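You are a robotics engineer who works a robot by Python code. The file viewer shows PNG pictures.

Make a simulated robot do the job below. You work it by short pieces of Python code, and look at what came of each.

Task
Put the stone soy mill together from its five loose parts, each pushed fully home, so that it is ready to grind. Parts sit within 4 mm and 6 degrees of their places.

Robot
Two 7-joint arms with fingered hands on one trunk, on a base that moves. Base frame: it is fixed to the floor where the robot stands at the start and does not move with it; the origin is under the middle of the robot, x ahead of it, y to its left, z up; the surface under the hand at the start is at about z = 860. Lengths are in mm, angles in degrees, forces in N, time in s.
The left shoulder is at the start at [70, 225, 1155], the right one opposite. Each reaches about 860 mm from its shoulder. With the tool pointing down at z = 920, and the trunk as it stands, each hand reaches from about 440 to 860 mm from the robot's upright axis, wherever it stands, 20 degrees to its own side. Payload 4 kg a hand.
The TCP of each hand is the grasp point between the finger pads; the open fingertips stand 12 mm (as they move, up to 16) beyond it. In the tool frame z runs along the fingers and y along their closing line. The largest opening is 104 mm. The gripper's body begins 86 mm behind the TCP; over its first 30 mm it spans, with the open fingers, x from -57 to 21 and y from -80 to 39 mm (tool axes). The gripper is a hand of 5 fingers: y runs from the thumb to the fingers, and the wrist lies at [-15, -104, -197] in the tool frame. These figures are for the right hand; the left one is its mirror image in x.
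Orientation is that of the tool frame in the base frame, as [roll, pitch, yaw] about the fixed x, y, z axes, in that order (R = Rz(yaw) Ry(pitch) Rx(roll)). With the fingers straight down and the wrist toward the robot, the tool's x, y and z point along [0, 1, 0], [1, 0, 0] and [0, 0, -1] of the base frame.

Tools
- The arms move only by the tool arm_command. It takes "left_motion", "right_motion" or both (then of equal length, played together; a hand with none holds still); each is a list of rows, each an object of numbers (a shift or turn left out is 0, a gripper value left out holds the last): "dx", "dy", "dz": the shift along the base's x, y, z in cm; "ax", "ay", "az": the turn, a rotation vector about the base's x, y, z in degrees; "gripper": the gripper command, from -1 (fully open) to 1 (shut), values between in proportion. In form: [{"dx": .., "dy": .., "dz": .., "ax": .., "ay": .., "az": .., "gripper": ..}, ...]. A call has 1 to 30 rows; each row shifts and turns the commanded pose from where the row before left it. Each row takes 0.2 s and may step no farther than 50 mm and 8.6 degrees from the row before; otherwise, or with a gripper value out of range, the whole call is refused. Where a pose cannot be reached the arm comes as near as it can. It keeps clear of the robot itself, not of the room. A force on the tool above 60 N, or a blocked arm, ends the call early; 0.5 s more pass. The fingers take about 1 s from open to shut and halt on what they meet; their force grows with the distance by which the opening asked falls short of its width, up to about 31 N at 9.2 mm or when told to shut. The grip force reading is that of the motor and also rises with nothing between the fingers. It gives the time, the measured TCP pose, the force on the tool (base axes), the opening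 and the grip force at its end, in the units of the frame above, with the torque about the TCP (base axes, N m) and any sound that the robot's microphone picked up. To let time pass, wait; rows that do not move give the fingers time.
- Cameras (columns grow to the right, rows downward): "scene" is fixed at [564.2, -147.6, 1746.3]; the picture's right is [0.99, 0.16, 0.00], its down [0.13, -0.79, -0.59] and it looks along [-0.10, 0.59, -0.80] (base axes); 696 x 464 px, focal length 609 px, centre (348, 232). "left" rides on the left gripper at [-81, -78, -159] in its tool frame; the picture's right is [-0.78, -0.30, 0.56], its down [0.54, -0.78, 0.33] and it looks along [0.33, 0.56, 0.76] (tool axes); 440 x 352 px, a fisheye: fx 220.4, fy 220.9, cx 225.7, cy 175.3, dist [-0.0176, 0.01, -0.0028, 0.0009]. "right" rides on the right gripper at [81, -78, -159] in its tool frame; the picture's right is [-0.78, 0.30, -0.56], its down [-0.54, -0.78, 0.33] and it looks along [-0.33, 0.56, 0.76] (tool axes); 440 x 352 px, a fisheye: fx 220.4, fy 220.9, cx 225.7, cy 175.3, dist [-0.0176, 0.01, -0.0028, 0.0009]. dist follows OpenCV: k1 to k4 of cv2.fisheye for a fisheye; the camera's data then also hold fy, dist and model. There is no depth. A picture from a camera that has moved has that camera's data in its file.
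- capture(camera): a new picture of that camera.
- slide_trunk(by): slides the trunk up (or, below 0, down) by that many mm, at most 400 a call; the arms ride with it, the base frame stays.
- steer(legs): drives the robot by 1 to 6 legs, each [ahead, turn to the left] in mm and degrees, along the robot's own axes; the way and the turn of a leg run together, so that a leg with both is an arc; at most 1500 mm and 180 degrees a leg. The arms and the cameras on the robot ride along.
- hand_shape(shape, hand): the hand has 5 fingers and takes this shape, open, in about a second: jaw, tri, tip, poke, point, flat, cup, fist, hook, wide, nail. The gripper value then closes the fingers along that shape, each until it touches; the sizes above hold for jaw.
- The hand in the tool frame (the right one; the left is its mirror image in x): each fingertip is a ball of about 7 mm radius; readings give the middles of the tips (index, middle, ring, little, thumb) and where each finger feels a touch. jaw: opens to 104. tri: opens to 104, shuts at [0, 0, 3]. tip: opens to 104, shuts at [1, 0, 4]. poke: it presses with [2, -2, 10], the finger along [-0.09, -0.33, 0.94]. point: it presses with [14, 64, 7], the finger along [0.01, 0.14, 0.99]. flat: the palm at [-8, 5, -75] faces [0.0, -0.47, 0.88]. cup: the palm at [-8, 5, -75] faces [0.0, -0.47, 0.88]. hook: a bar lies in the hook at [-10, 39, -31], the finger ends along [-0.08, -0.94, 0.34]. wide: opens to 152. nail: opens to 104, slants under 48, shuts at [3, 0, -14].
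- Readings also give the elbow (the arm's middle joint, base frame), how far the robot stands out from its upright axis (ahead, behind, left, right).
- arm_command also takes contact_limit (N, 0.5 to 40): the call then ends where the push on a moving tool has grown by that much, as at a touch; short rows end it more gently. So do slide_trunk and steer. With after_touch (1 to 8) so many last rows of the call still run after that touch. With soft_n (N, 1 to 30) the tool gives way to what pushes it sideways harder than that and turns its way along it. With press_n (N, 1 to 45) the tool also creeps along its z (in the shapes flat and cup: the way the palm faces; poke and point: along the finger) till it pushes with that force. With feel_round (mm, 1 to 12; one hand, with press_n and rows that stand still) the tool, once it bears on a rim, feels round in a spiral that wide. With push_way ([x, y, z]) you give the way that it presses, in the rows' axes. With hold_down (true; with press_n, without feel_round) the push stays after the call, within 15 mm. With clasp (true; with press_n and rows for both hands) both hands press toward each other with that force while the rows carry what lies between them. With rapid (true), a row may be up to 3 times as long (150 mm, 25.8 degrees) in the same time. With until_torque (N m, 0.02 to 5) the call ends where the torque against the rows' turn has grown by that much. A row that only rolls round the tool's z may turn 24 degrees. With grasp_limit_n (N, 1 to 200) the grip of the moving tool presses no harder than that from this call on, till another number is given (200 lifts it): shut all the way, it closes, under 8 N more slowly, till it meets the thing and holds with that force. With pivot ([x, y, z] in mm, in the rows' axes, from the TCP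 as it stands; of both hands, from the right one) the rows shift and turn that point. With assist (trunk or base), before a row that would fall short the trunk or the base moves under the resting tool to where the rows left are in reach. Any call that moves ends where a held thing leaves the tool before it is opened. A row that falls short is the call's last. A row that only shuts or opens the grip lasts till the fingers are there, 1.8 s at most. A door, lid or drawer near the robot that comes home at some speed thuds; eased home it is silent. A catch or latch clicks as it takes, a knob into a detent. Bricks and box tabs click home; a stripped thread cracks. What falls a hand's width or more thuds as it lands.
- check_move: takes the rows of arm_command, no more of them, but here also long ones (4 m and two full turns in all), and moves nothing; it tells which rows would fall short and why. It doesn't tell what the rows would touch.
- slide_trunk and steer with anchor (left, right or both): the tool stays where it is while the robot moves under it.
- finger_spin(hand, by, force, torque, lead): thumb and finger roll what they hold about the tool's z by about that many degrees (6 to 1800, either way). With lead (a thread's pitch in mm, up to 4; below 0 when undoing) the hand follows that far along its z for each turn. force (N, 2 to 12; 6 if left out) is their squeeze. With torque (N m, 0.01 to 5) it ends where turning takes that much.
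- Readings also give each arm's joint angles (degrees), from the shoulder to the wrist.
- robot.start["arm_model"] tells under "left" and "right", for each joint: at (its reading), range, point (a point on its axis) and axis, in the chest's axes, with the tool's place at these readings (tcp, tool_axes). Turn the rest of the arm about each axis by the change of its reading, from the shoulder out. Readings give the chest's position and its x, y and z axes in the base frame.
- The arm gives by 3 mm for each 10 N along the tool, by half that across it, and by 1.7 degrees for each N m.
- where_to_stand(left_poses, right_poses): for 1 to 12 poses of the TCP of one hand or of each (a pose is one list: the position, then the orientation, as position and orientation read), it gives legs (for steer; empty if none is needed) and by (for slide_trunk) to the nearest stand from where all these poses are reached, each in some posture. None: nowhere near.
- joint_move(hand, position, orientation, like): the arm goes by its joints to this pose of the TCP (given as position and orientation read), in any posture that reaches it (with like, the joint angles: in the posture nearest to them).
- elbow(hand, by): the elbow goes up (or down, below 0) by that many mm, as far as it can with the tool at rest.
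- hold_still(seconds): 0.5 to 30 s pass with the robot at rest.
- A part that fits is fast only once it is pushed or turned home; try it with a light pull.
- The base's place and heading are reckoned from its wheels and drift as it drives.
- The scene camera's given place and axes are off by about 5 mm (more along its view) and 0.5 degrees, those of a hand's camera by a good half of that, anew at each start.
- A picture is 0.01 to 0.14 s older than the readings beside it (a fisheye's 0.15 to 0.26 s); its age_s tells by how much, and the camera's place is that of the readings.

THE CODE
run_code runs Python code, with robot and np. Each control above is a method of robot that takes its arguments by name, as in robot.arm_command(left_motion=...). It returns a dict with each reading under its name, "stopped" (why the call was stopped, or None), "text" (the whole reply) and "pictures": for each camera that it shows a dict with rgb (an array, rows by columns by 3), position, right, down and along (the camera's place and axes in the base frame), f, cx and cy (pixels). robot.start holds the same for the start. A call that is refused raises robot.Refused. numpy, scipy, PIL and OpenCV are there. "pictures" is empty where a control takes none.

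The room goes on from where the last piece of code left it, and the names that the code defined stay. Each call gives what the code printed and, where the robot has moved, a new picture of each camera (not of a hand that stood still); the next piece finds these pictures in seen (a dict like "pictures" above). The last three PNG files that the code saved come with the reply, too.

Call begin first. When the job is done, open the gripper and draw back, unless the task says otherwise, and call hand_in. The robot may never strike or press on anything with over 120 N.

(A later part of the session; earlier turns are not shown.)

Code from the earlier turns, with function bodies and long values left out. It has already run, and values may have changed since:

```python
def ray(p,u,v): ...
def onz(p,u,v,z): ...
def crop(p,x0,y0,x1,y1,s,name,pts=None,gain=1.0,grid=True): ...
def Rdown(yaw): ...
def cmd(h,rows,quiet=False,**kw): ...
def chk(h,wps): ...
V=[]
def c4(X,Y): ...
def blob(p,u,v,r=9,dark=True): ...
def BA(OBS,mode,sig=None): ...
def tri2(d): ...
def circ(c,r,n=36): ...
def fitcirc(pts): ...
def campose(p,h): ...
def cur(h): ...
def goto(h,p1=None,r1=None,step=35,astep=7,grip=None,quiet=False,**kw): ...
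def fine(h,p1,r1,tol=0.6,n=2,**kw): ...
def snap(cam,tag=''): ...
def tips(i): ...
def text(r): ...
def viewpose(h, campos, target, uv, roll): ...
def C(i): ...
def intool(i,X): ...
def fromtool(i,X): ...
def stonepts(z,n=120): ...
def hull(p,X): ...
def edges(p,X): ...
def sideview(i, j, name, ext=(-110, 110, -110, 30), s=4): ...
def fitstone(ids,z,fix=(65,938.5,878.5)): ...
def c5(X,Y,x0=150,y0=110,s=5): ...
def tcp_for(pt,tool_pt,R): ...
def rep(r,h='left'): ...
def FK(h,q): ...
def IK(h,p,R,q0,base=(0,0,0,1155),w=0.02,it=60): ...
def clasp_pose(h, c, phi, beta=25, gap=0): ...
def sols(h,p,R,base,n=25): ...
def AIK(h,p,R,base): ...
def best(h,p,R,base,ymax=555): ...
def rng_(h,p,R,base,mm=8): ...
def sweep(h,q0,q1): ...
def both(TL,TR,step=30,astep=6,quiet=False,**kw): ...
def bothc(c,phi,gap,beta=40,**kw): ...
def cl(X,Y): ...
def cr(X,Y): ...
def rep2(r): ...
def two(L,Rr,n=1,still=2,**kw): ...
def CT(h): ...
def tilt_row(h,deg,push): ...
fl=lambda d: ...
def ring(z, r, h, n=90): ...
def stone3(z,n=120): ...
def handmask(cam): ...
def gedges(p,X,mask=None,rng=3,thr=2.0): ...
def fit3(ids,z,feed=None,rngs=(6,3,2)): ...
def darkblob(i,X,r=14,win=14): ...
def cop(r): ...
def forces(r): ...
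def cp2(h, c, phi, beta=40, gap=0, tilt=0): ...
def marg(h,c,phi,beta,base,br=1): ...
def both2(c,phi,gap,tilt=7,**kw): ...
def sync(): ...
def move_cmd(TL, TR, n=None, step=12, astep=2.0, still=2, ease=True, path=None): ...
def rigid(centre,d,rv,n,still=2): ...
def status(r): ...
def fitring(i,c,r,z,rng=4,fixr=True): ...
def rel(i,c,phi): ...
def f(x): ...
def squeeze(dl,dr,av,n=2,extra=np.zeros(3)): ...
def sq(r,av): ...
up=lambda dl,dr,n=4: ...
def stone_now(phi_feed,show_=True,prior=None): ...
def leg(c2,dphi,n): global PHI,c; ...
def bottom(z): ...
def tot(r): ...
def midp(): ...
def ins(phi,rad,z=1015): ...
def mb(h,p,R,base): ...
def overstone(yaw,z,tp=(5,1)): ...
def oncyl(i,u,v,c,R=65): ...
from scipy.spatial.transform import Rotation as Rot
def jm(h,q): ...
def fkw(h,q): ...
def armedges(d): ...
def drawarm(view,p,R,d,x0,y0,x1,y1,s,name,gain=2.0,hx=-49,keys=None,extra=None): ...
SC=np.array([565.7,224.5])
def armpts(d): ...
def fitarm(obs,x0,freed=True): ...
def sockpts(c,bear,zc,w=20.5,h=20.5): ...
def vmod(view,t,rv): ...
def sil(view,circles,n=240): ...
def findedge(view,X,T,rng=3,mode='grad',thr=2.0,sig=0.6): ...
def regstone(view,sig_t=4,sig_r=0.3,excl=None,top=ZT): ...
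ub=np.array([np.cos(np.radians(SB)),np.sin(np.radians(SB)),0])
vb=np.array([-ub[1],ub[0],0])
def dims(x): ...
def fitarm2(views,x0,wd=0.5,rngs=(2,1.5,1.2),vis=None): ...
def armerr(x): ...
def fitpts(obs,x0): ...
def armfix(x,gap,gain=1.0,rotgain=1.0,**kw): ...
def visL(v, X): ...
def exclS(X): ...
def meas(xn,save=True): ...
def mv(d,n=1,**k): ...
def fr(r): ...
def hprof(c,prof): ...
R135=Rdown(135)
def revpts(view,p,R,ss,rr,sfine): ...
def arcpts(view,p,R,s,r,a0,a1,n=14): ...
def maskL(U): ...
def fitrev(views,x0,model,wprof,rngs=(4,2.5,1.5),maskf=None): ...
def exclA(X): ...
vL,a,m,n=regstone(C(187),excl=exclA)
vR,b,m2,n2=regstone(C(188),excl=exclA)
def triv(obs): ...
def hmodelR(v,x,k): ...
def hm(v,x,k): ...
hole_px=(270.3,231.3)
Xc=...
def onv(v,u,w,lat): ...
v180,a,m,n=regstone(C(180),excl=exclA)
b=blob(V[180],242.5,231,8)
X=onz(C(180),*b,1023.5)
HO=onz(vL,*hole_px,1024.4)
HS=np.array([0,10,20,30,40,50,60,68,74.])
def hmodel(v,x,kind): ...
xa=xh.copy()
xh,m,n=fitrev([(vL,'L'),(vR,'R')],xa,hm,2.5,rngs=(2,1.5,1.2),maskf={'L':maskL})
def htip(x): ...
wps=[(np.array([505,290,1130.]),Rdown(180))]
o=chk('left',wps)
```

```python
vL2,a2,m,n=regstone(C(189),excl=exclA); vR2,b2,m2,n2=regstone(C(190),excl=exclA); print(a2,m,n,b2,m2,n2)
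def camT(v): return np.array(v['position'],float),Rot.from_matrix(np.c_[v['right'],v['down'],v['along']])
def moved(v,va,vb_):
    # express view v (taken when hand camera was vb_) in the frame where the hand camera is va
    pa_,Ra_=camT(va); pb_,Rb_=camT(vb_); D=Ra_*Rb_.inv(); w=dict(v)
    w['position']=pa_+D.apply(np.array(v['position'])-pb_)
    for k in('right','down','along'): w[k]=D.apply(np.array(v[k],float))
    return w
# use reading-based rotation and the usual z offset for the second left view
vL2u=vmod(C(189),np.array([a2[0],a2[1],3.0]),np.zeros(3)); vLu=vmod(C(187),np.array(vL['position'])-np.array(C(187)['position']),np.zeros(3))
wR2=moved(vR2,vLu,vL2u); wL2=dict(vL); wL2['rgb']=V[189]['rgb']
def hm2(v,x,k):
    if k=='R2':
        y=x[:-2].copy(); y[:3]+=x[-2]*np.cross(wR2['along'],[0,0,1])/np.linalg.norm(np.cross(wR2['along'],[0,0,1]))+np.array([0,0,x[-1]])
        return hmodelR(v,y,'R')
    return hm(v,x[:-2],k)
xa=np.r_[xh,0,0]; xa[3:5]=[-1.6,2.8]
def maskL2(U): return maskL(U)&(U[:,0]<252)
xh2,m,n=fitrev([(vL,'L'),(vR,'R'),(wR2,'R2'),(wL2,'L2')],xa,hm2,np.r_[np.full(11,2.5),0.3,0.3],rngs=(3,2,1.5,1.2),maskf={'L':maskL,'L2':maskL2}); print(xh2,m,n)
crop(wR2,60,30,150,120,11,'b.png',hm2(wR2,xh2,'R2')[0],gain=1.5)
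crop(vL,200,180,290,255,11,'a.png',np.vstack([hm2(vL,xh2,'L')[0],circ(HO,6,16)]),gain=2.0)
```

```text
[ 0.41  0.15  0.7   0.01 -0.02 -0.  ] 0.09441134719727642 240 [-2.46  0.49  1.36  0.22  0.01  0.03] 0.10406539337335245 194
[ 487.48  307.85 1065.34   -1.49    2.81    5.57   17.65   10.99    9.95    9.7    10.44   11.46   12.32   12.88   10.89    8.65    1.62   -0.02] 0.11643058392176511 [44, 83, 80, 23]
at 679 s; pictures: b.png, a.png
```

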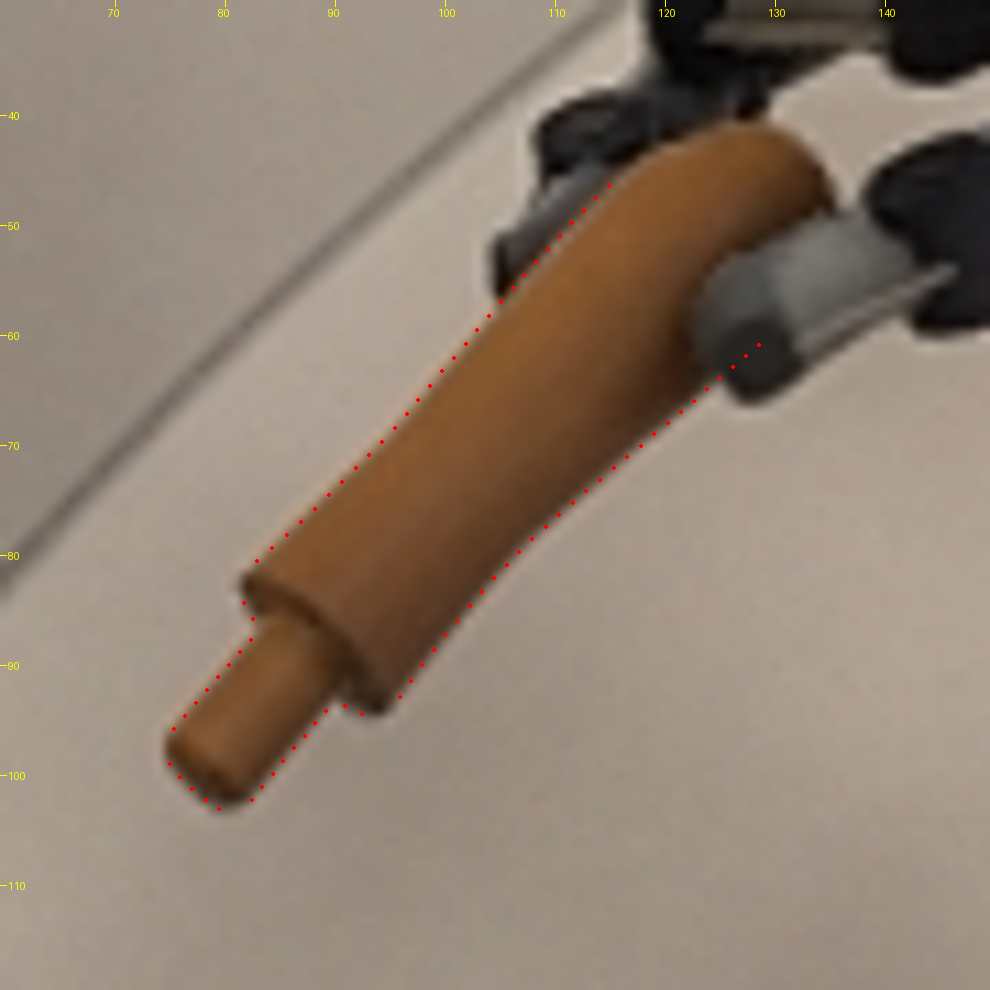

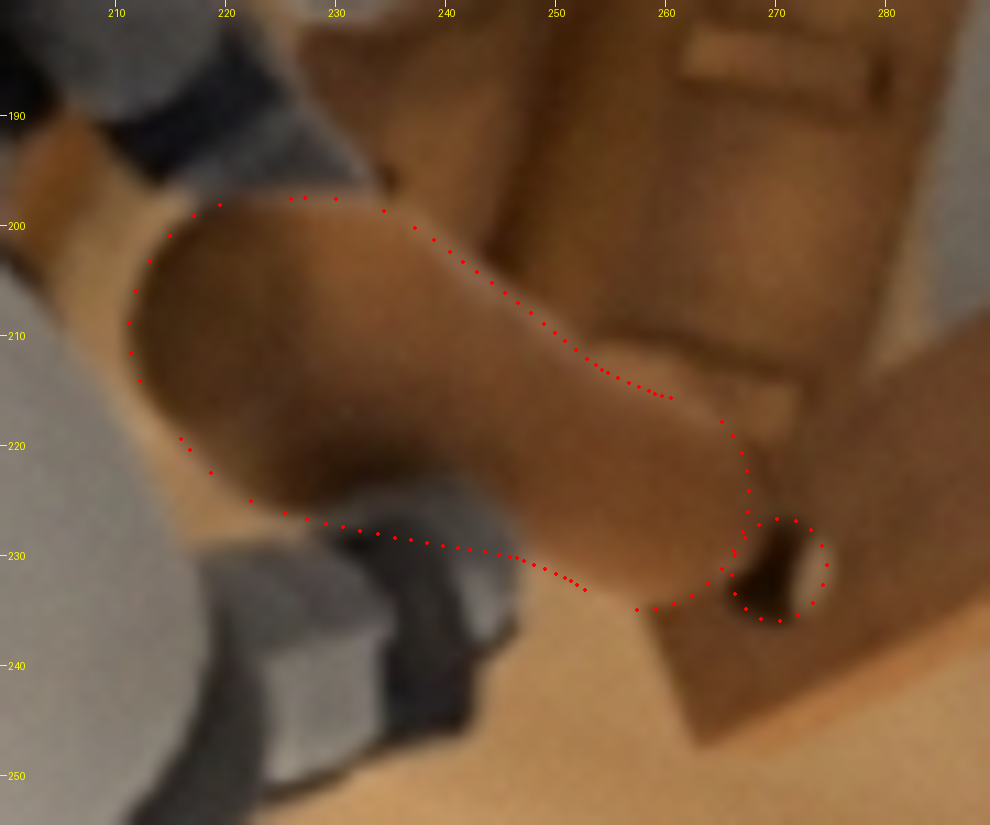

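```python
xh=xh2[:-2].copy()
# handle pose in the hand-camera frame
pc,Rc=camT(vL); Rh=Rot.from_euler('xy',xh[3:5],degrees=True)
Hp=Rc.inv().apply(xh[:3]-pc); Hax=Rc.inv().apply(Rh.apply([0,0,1]))
# and in the tool frame
Ht_base=intool(187,xh[:3]-(np.array(vL['position'])-np.array(C(187)['position'])))
Ht_ax=intool(187,fromtool(187,np.zeros(3))+Rh.apply([0,0,1.]))
print(Ht_base,Ht_ax)
want_ax=np.array([0,0,1.])+0.012*ub; want_ax/=np.linalg.norm(want_ax)
a0=R135.apply(Ht_ax); dR=Rot.from_rotvec(np.cross(a0,want_ax)); RH=dR*R135
tip_t=Ht_base-17.65*Ht_ax
off=np.array([0.5,0.6,3.0])
pH=HO+[0,0,8]-RH.apply(tip_t)-off; print(pH,RH.as_euler('xyz',degrees=True))
goto('left',pH+[0,0,18],RH,step=12,astep=5)
r=goto('left',pH,RH,step=5,contact_limit=2.5); robot.hold_still(seconds=0.5)
def measH():
    i=snap('left'); j=snap('right')
    vL,a,m,n=regstone(C(i),excl=exclA); vR,b,m2,n2=regstone(C(j),excl=exclA); print('reg',a[:3],round(m,2),b[:3],round(m2,2))
    pc,Rc=camT(vL); p=pc+Rc.apply(Hp); ax=Rc.apply(Hax)
    x0=xh.copy(); x0[:3]=p; x0[3]=-np.degrees(ax[1]); x0[4]=np.degrees(ax[0])
    print('from hand: tip-hole (out,side,up)',[round(float((htip(x0)[0]-HO)@w),2) for w in(ub,vb,np.array([0,0,1.]))],x0[3:5])
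    x,m,n=fitrev([(vL,'L'),(vR,'R')],x0,hm,10,rngs=(2,1.5,1.0),maskf={'L':maskL})
    print('fitted   : tip-hole (out,side,up)',[round(float((htip(x)[0]-HO)@w),2) for w in(ub,vb,np.array([0,0,1.]))],x[3:5],round(m,2),n)
    crop(vL,200,180,320,260,9,'a.png',np.vstack([hm(vL,x,'L')[0],circ(HO,6,16),[CORN]]),gain=2.0)
    crop(vR,10,30,120,140,9,'b.png',np.vstack([hm(vR,x,'R')[0],circ(HO,6,16),[CORN]]),gain=1.5)
    return x0,x
CORN=triv([(vL,(263,247.3)),(vR,(27.5,96.2))])
x0,x=measH()
```

```text
[ 2.16  0.02 59.45] [-0.02  0.05 -1.  ]
[ 482.16  307.13 1106.47] [177.17   1.56 135.  ]
left t 681.8 p [480.2, 308.3, 1123.0] o [177.3, 1.7, 135.0] F [0.0, -0.4, 0.1] T [0.01, -0.03, -0.03] gap 22.5 gf 11.9 elb [246.0, 493.5, 1433.4] stop None
   cam-derived [ 480.34  307.12 1124.39] [177.36   1.58 135.12]
left t 683.1 p [483.8, 307.2, 1105.4] o [177.4, 1.5, 135.2] F [0.8, 0.3, -0.6] T [0.01, -0.03, 0.01] gap 22.5 gf 11.9 elb [253.1, 492.3, 1426.6] stop None
   cam-derived [ 483.66  308.43 1105.1 ] [177.34   1.45 135.19]
view 191 left 
view 192 right 
reg [-0.18 -1.08  2.84] 0.22 [-2.38  0.27  1.37] 0.1
from hand: tip-hole (out,side,up) [-1.86, -1.04, 6.63] [-0.32 -0.35]
fitted   : tip-hole (out,side,up) [-2.1, -2.23, 6.3] [-0.34 -0.18] 0.26 [49, 83]
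at 685 s; pictures: scene, left, a.png, b.png
```

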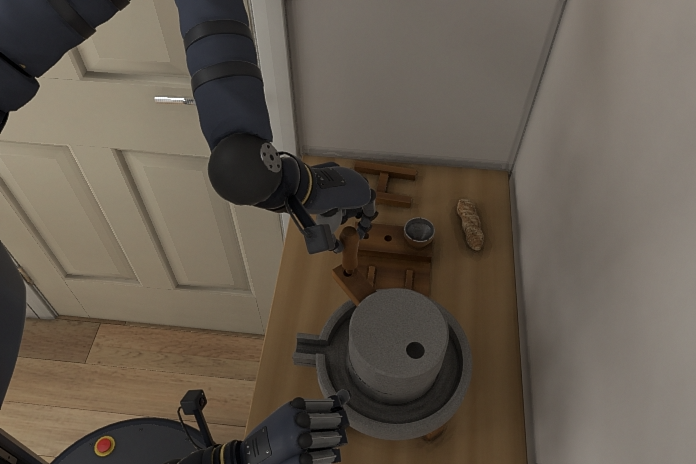

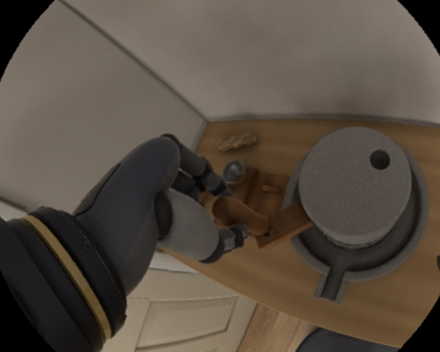

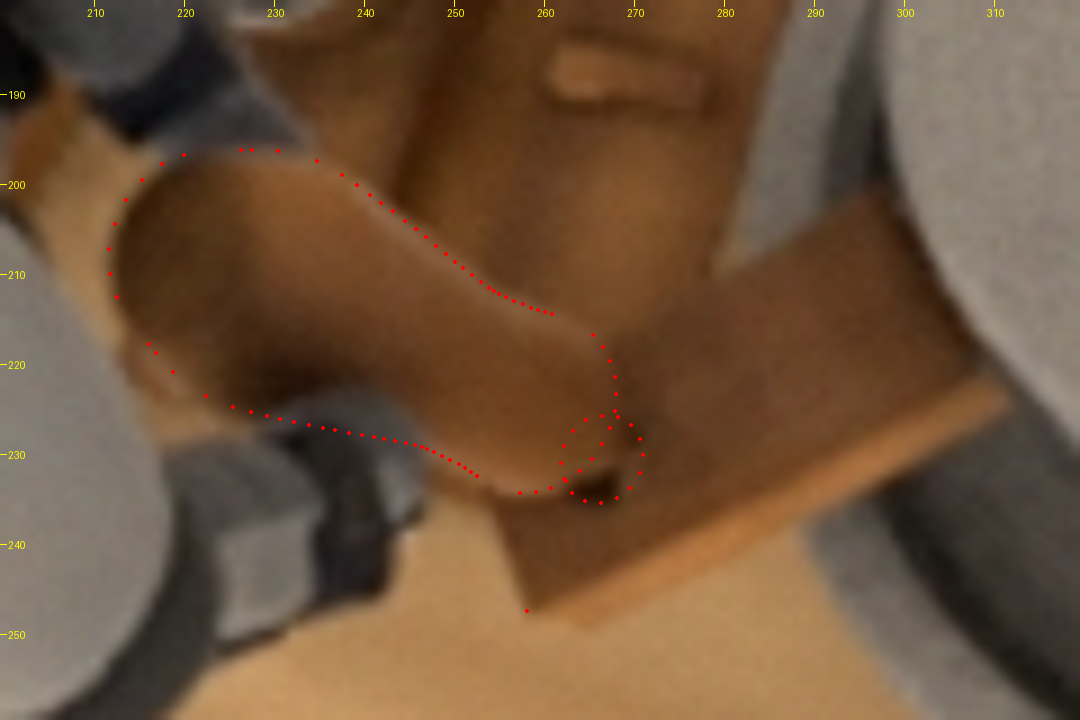

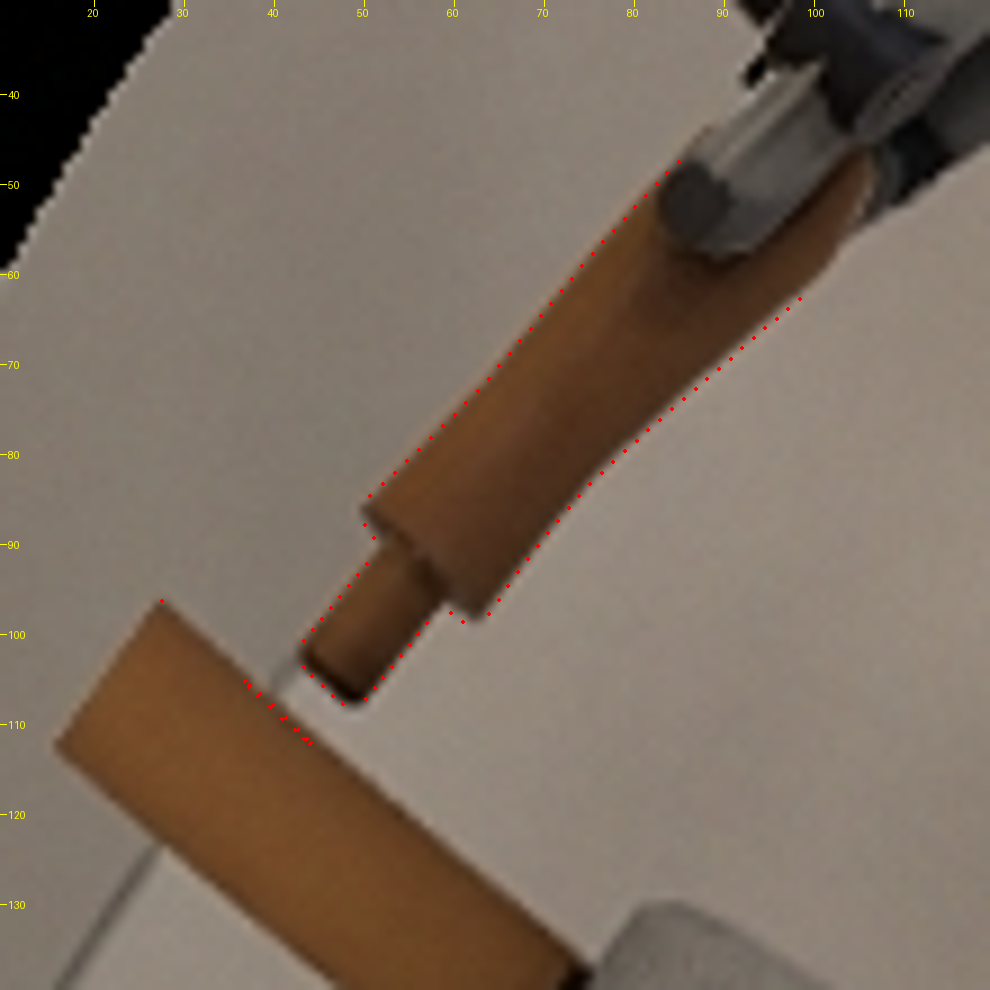

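```python
r=cmd('left',mv(2.0*ub+1.9*vb+[0,0,-3.5],2)+[{},{},{}],contact_limit=2.5); fr(r)
x0,x=measH()
```

```text
left t 685.8 p [480.0, 307.7, 1102.0] o [177.1, 1.2, 135.2] F [-1.0, -0.1, -0.7] T [0.0, 0.01, -0.02] gap 22.6 gf 12.0 elb [257.8, 488.7, 1423.3] stop None
   F(out,left,up) -0.1 -0.2 -0.3  T(about in-axis,left,up) -0.01 0.01 -0.02 [[-0.9, 12.4, 3.1], None, None, None, [-0.8, -12.2, 3.0]]
view 193 left 
view 194 right 
reg [ 0.34 -0.66  2.49] 0.23 [-2.46  0.44  1.41] 0.11
from hand: tip-hole (out,side,up) [1.29, 0.34, 2.88] [-0.27 -0.35]
fitted   : tip-hole (out,side,up) [-1.45, 1.37, 3.92] [-0.86 -1.09] 0.12 [39, 83]
at 687 s; pictures: scene, left, a.png, b.png
```

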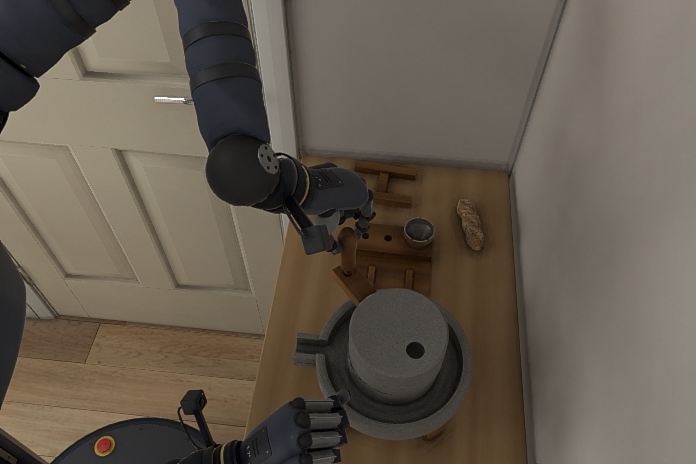

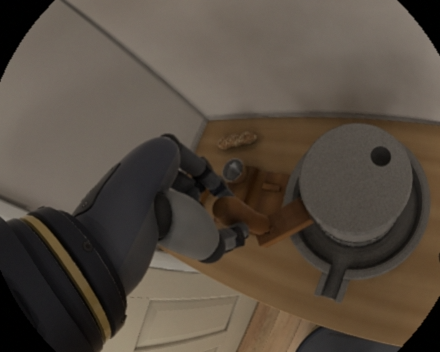

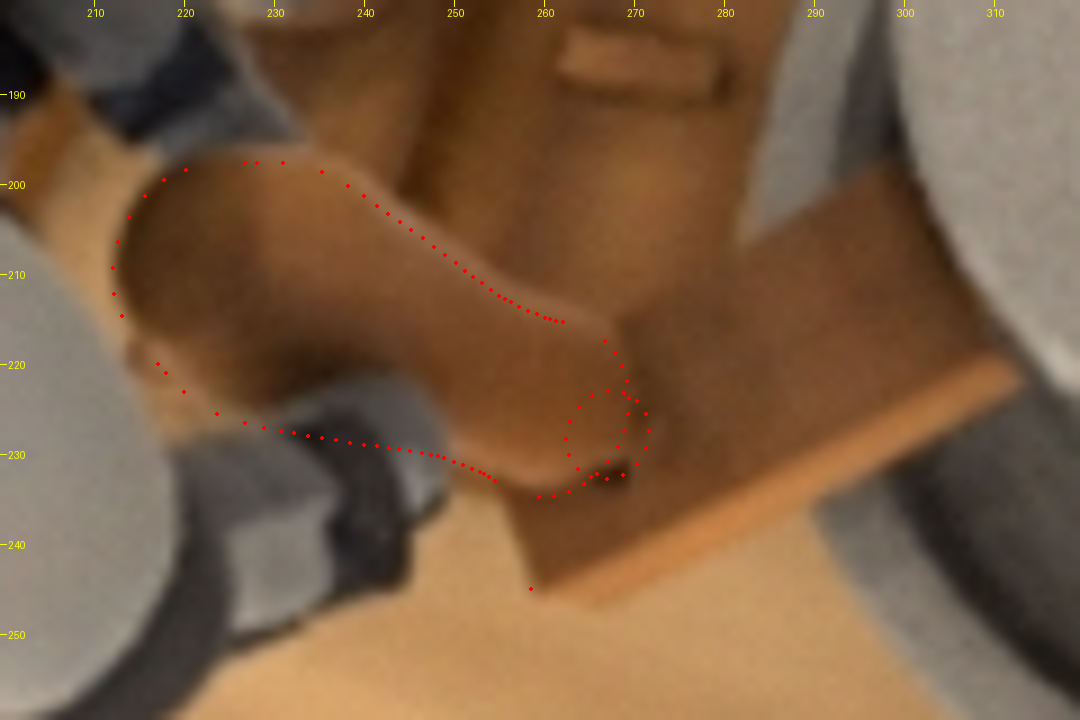

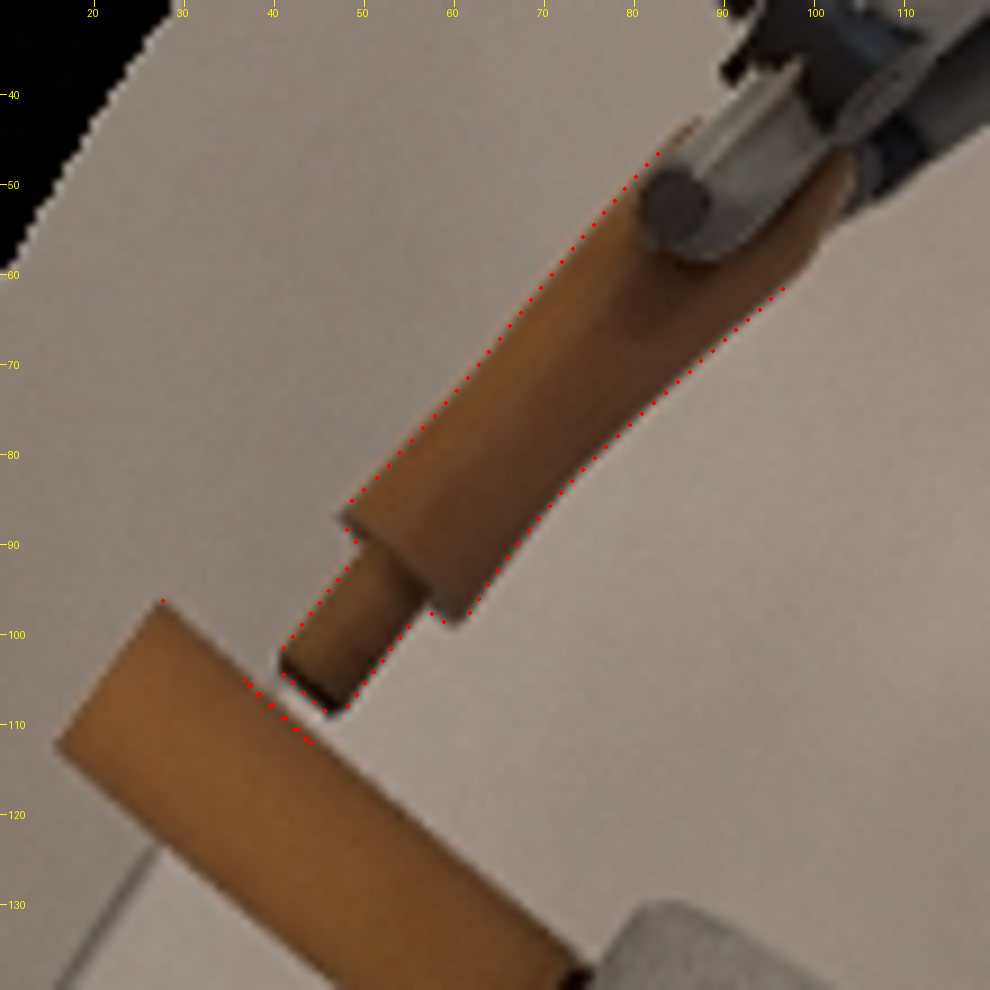

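```python
import cv2
def jitter(i,ref=187):
    g=lambda k: cv2.GaussianBlur(cv2.cvtColor(V[k]['rgb'],cv2.COLOR_RGB2GRAY).astype(np.float32),(0,0),0.8)
    def gm(a): return np.hypot(cv2.Sobel(a,cv2.CV_32F,1,0),cv2.Sobel(a,cv2.CV_32F,0,1))
    A,B=gm(g(ref)),gm(g(i)); x0,y0,x1,y1=205,222,248,256
    s=cv2.matchTemplate(B[y0-4:y1+4,x0-4:x1+4],A[y0:y1,x0:x1],cv2.TM_CCOEFF_NORMED)
    k=np.unravel_index(s.argmax(),s.shape); ky,kx=np.clip(k,1,7)
    fx=(s[ky,kx-1]-s[ky,kx+1])/(2*(s[ky,kx-1]-2*s[ky,kx]+s[ky,kx+1])); fy=(s[ky-1,kx]-s[ky+1,kx])/(2*(s[ky-1,kx]-2*s[ky,kx]+s[ky+1,kx]))
    return np.array([kx+fx-4,ky+fy-4]),s.max()
for k in (185,186,189,191,193): print(k,jitter(k))
def measH():
    i=snap('left'); j=snap('right'); jt,q=jitter(i); print('jitter',jt,q)
    v=dict(C(i)); v['rgb']=cv2.warpAffine(V[i]['rgb'],np.float32([[1,0,-jt[0]],[0,1,-jt[1]]]),(440,352),flags=cv2.INTER_CUBIC)
    vL,a,m,n=regstone(v,excl=exclA); vR,b,m2,n2=regstone(C(j),excl=exclA); print('reg',a[:3],round(m,2),b[:3],round(m2,2))
    pc,Rc=camT(vL); p=pc+Rc.apply(Hp); ax=Rc.apply(Hax)
    x0=xh.copy(); x0[:3]=p; x0[3]=-np.degrees(ax[1]); x0[4]=np.degrees(ax[0])
    print('from hand: tip-hole (out,side,up)',[round(float((htip(x0)[0]-HO)@w),2) for w in(ub,vb,np.array([0,0,1.]))],x0[3:5])
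    x,m,n=fitrev([(vL,'L'),(vR,'R')],x0,hm,10,rngs=(2,1.5,1.0),maskf={'L':maskL})
    print('fitted   : tip-hole (out,side,up)',[round(float((htip(x)[0]-HO)@w),2) for w in(ub,vb,np.array([0,0,1.]))],x[3:5],round(m,2),n)
    crop(vL,200,180,320,260,9,'a.png',np.vstack([hm(vL,x,'L')[0],circ(HO,6,16),[CORN]]),gain=2.0)
    crop(vR,10,30,120,140,9,'b.png',np.vstack([hm(vR,x,'R')[0],circ(HO,6,16),[CORN]]),gain=1.5)
    return x0,x
robot.hold_still(seconds=1.5)
x0,x=measH()
```

```text
185 (array([ 0.  , -0.29]), np.float32(0.80110294))
186 (array([ 0.07, -0.05]), np.float32(0.88223076))
189 (array([-0.07,  0.05]), np.float32(0.8530584))
191 (array([ 0.1 , -0.15]), np.float32(0.9563699))
193 (array([ 1.72, -1.23]), np.float32(0.91627264))
view 195 left 
view 196 right 
jitter [ 1.06 -0.82] 0.95411885
reg [ 0.73 -1.51  2.3 ] 0.21 [-2.41  0.4   1.35] 0.11
from hand: tip-hole (out,side,up) [-0.29, 0.19, 2.73] [-0.31 -0.55]
fitted   : tip-hole (out,side,up) [0.77, -2.01, 3.55] [ 1.02 -1.18] 0.25 [34, 81]
at 689 s; pictures: scene, a.png, b.png
```

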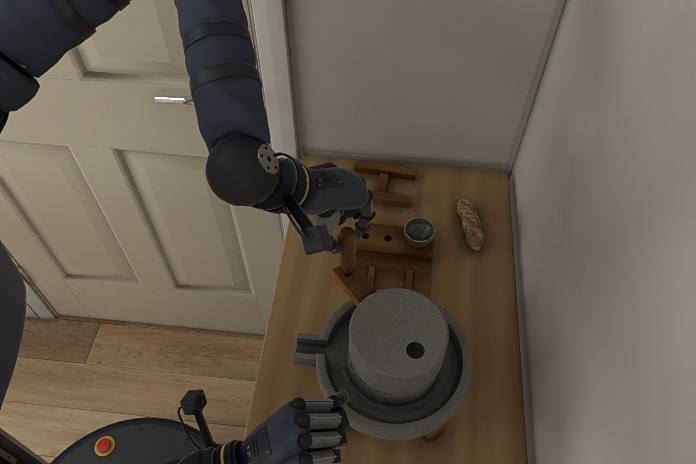

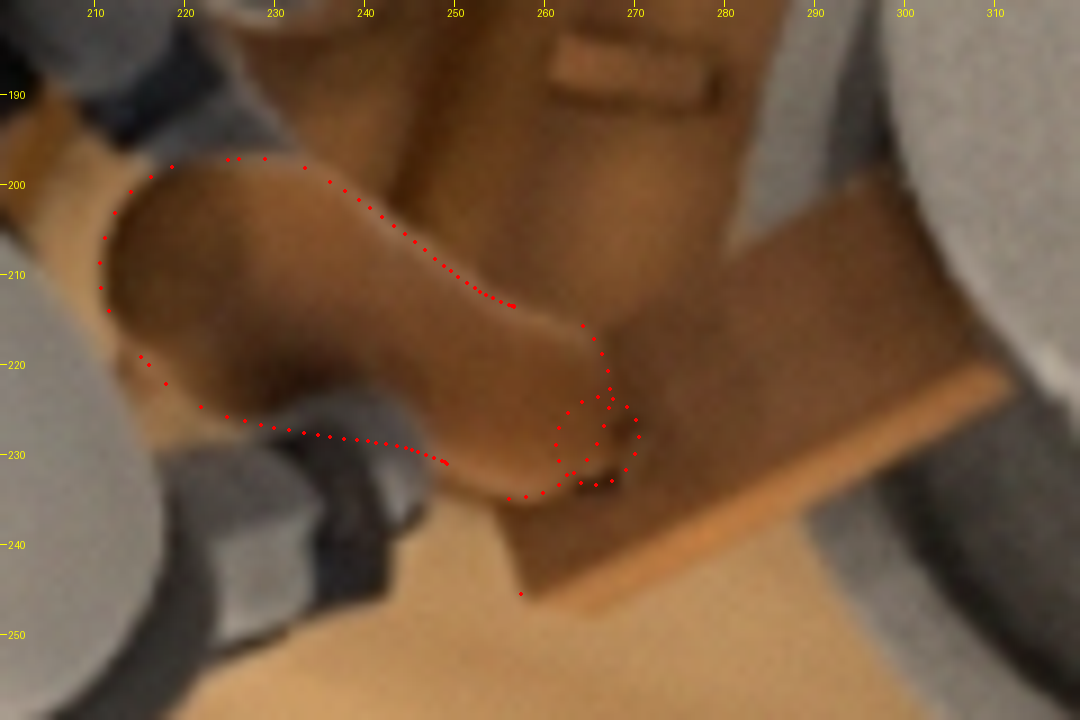

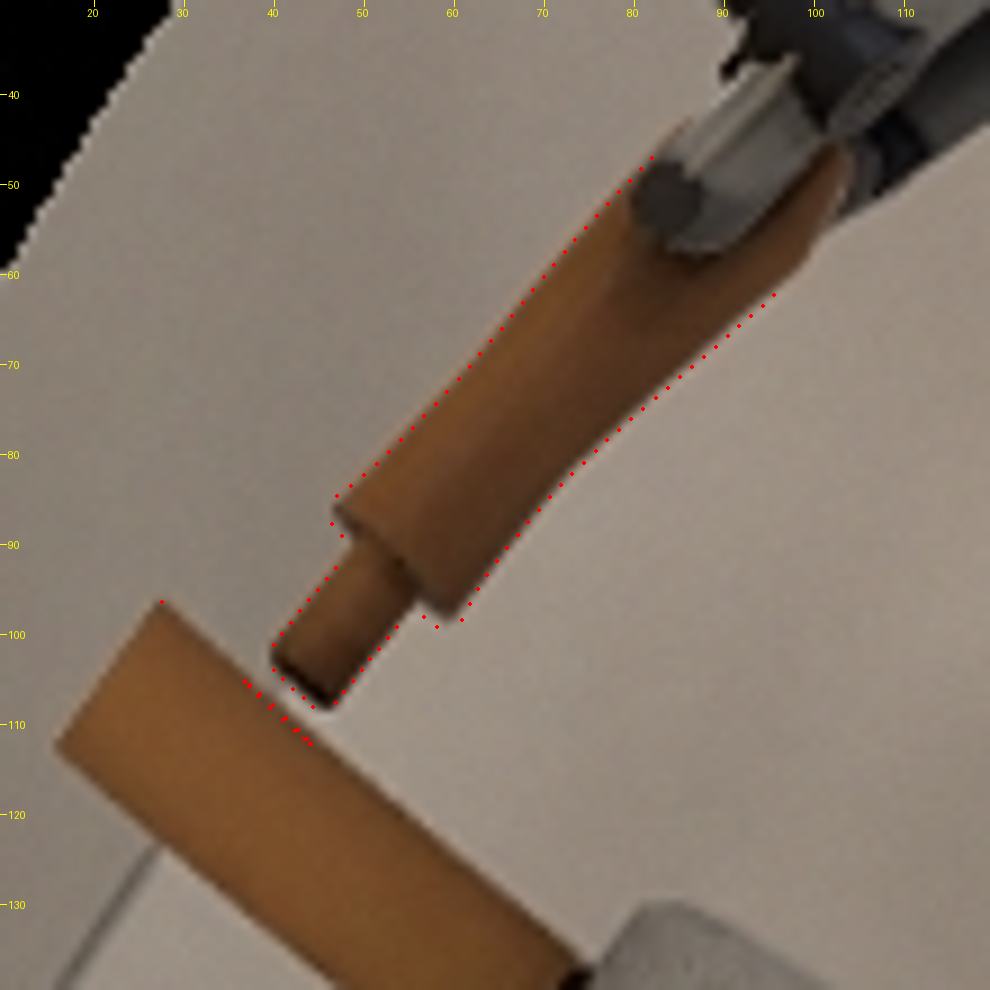

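```python
pB=cur('left')[0]
r=cmd('left',mv(0.5*vb+[0,0,-1])+mv([0,0,-11],11)+[{},{}],contact_limit=2); fr(r)
print('down',pB[2]-cur('left')[0][2])
j=snap('right'); crop(C(j),10,30,120,140,9,'b.png',gain=1.5)
i=snap('left'); crop(C(i),200,180,320,260,9,'a.png',gain=2.0)
```

```text
left t 692.3 p [479.2, 307.1, 1090.4] o [177.1, 1.2, 135.2] F [-0.1, -1.0, -0.1] T [-0.04, -0.02, 0.0] gap 22.4 gf 12.0 elb [262.3, 487.7, 1419.1] stop None
   F(out,left,up) 0.2 -0.1 -0.1  T(about in-axis,left,up) -0.01 -0.04 0.00 [[-0.8, 13.6, 2.8], None, None, None, [0.4, -12.3, 2.2]]
down 10.534409013368077
view 197 right 
view 198 left
at 693 s; pictures: scene, left, b.png, a.png
```

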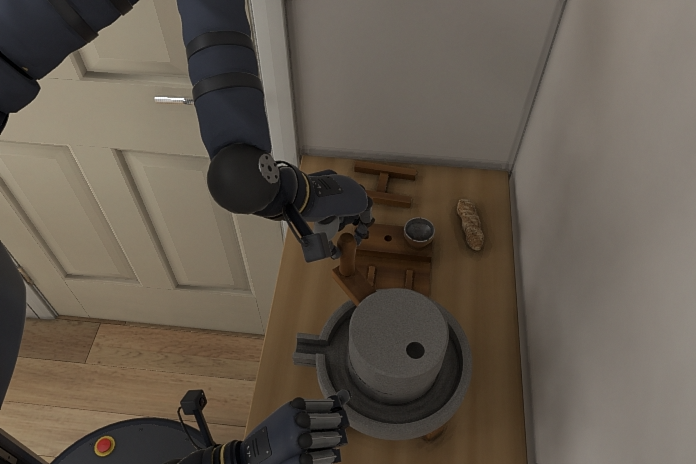

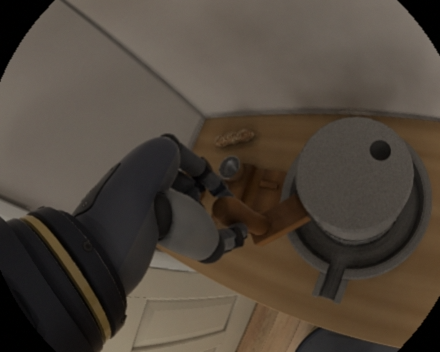

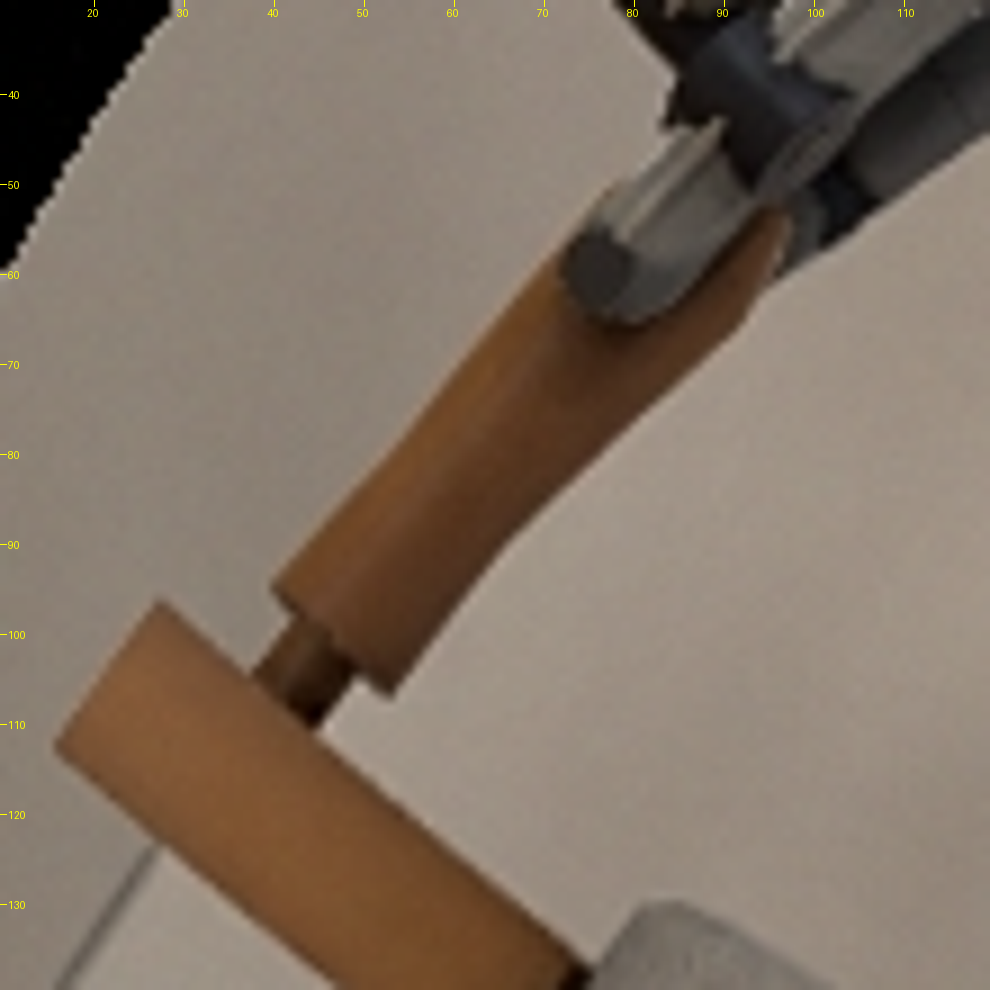

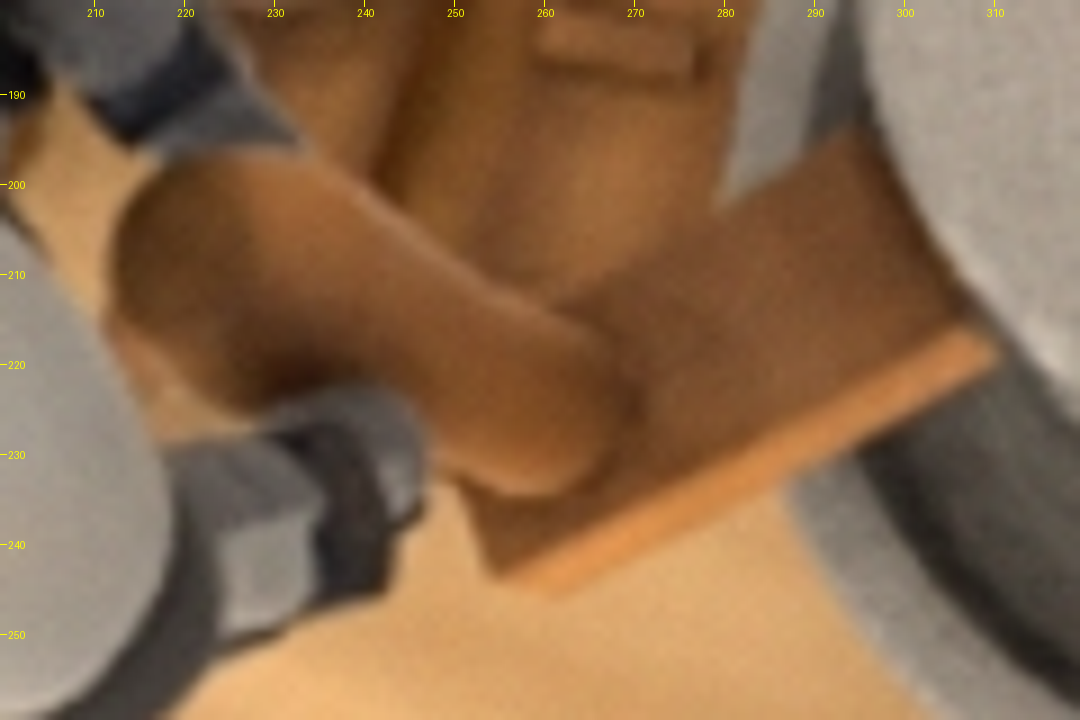

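```python
r=cmd('left',mv([0,0,-15],12)+[{},{}],contact_limit=4); fr(r)
print('down',pB[2]-cur('left')[0][2])
j=snap('right'); crop(C(j),10,30,120,160,8,'b.png',gain=1.5)
```

```text
left t 696.0 p [478.6, 308.1, 1080.5] o [177.1, 1.2, 135.2] F [-0.4, -0.2, 2.3] T [0.03, 0.03, 0.01] gap 21.4 gf 12.1 elb [262.4, 488.5, 1411.9] stop stopped in row 11 (left hand): the force on the tool changed by as much as was asked; the commanded pose now lies on the row's line, as far along as the tool got
   F(out,left,up) 0.1 -0.4 2.3  T(about in-axis,left,up) -0.00 0.04 0.01 [[-0.1, 13.3, 2.3], None, None, None, [1.4, -11.7, 1.5]]
down 22.07241460944215
view 199 right
at 696 s; pictures: scene, left, b.png
```

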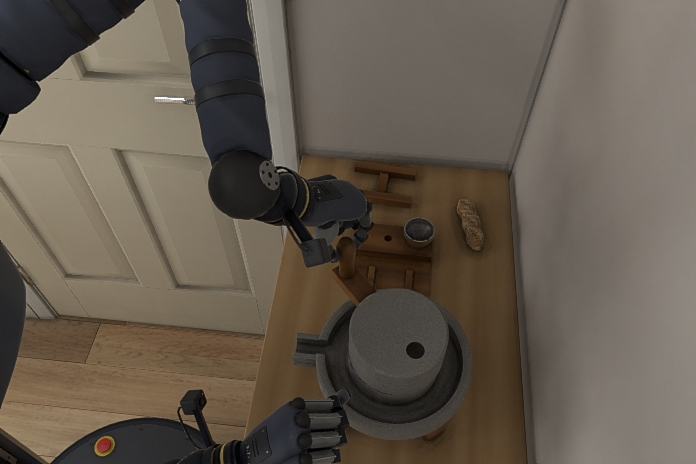

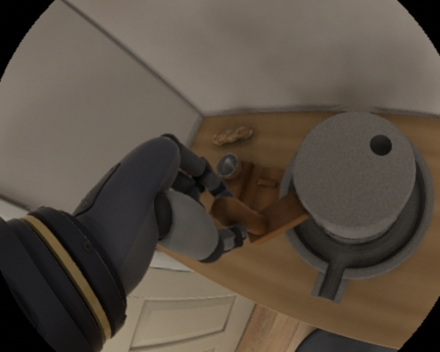

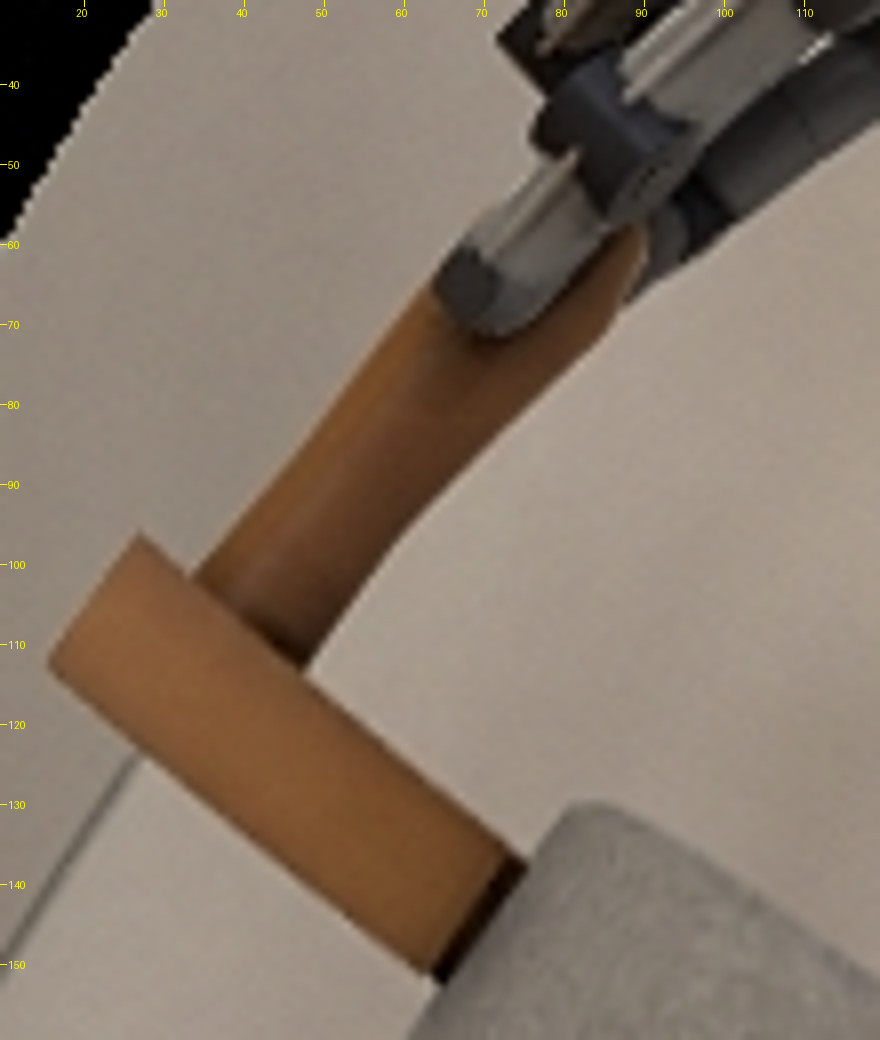

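```python
r=cmd('left',[{'gripper':0.5},{},{'gripper':0.35},{},{'gripper':0.1},{},{}]); fr(r)
if r['left_finger_gap']<38:
    r=cmd('left',[{'gripper':0.1},{},{}]); fr(r)
if r['left_finger_gap']>38 and not r.get('left_touch'):
    r=cmd('left',mv([0,0,50],8)+[{},{}],contact_limit=2.5); fr(r)
j=snap('right'); crop(C(j),10,20,130,160,8,'b.png',gain=1.5)
i=snap('left'); crop(C(i),200,170,330,280,8,'a.png',gain=2.0)
```

```text
left t 698.6 p [478.9, 308.2, 1080.0] o [177.1, 1.2, 135.2] F [-0.2, -0.4, 0.4] T [0.0, -0.03, 0.03] gap 46.9 gf 0.2 elb [262.4, 488.5, 1411.9] stop None
   F(out,left,up) 0.1 -0.1 0.1  T(about in-axis,left,up) 0.02 -0.02 0.03 None
left t 701.2 p [478.1, 307.3, 1130.5] o [177.1, 1.2, 135.2] F [-0.1, -0.3, 0.1] T [-0.02, 0.0, -0.01] gap 46.9 gf 0.1 elb [246.7, 495.5, 1436.0] stop None
   F(out,left,up) 0.1 -0.3 -0.3  T(about in-axis,left,up) -0.01 -0.01 -0.01 None
view 200 right 
view 201 left
at 702 s; pictures: scene, left, b.png, a.png
```

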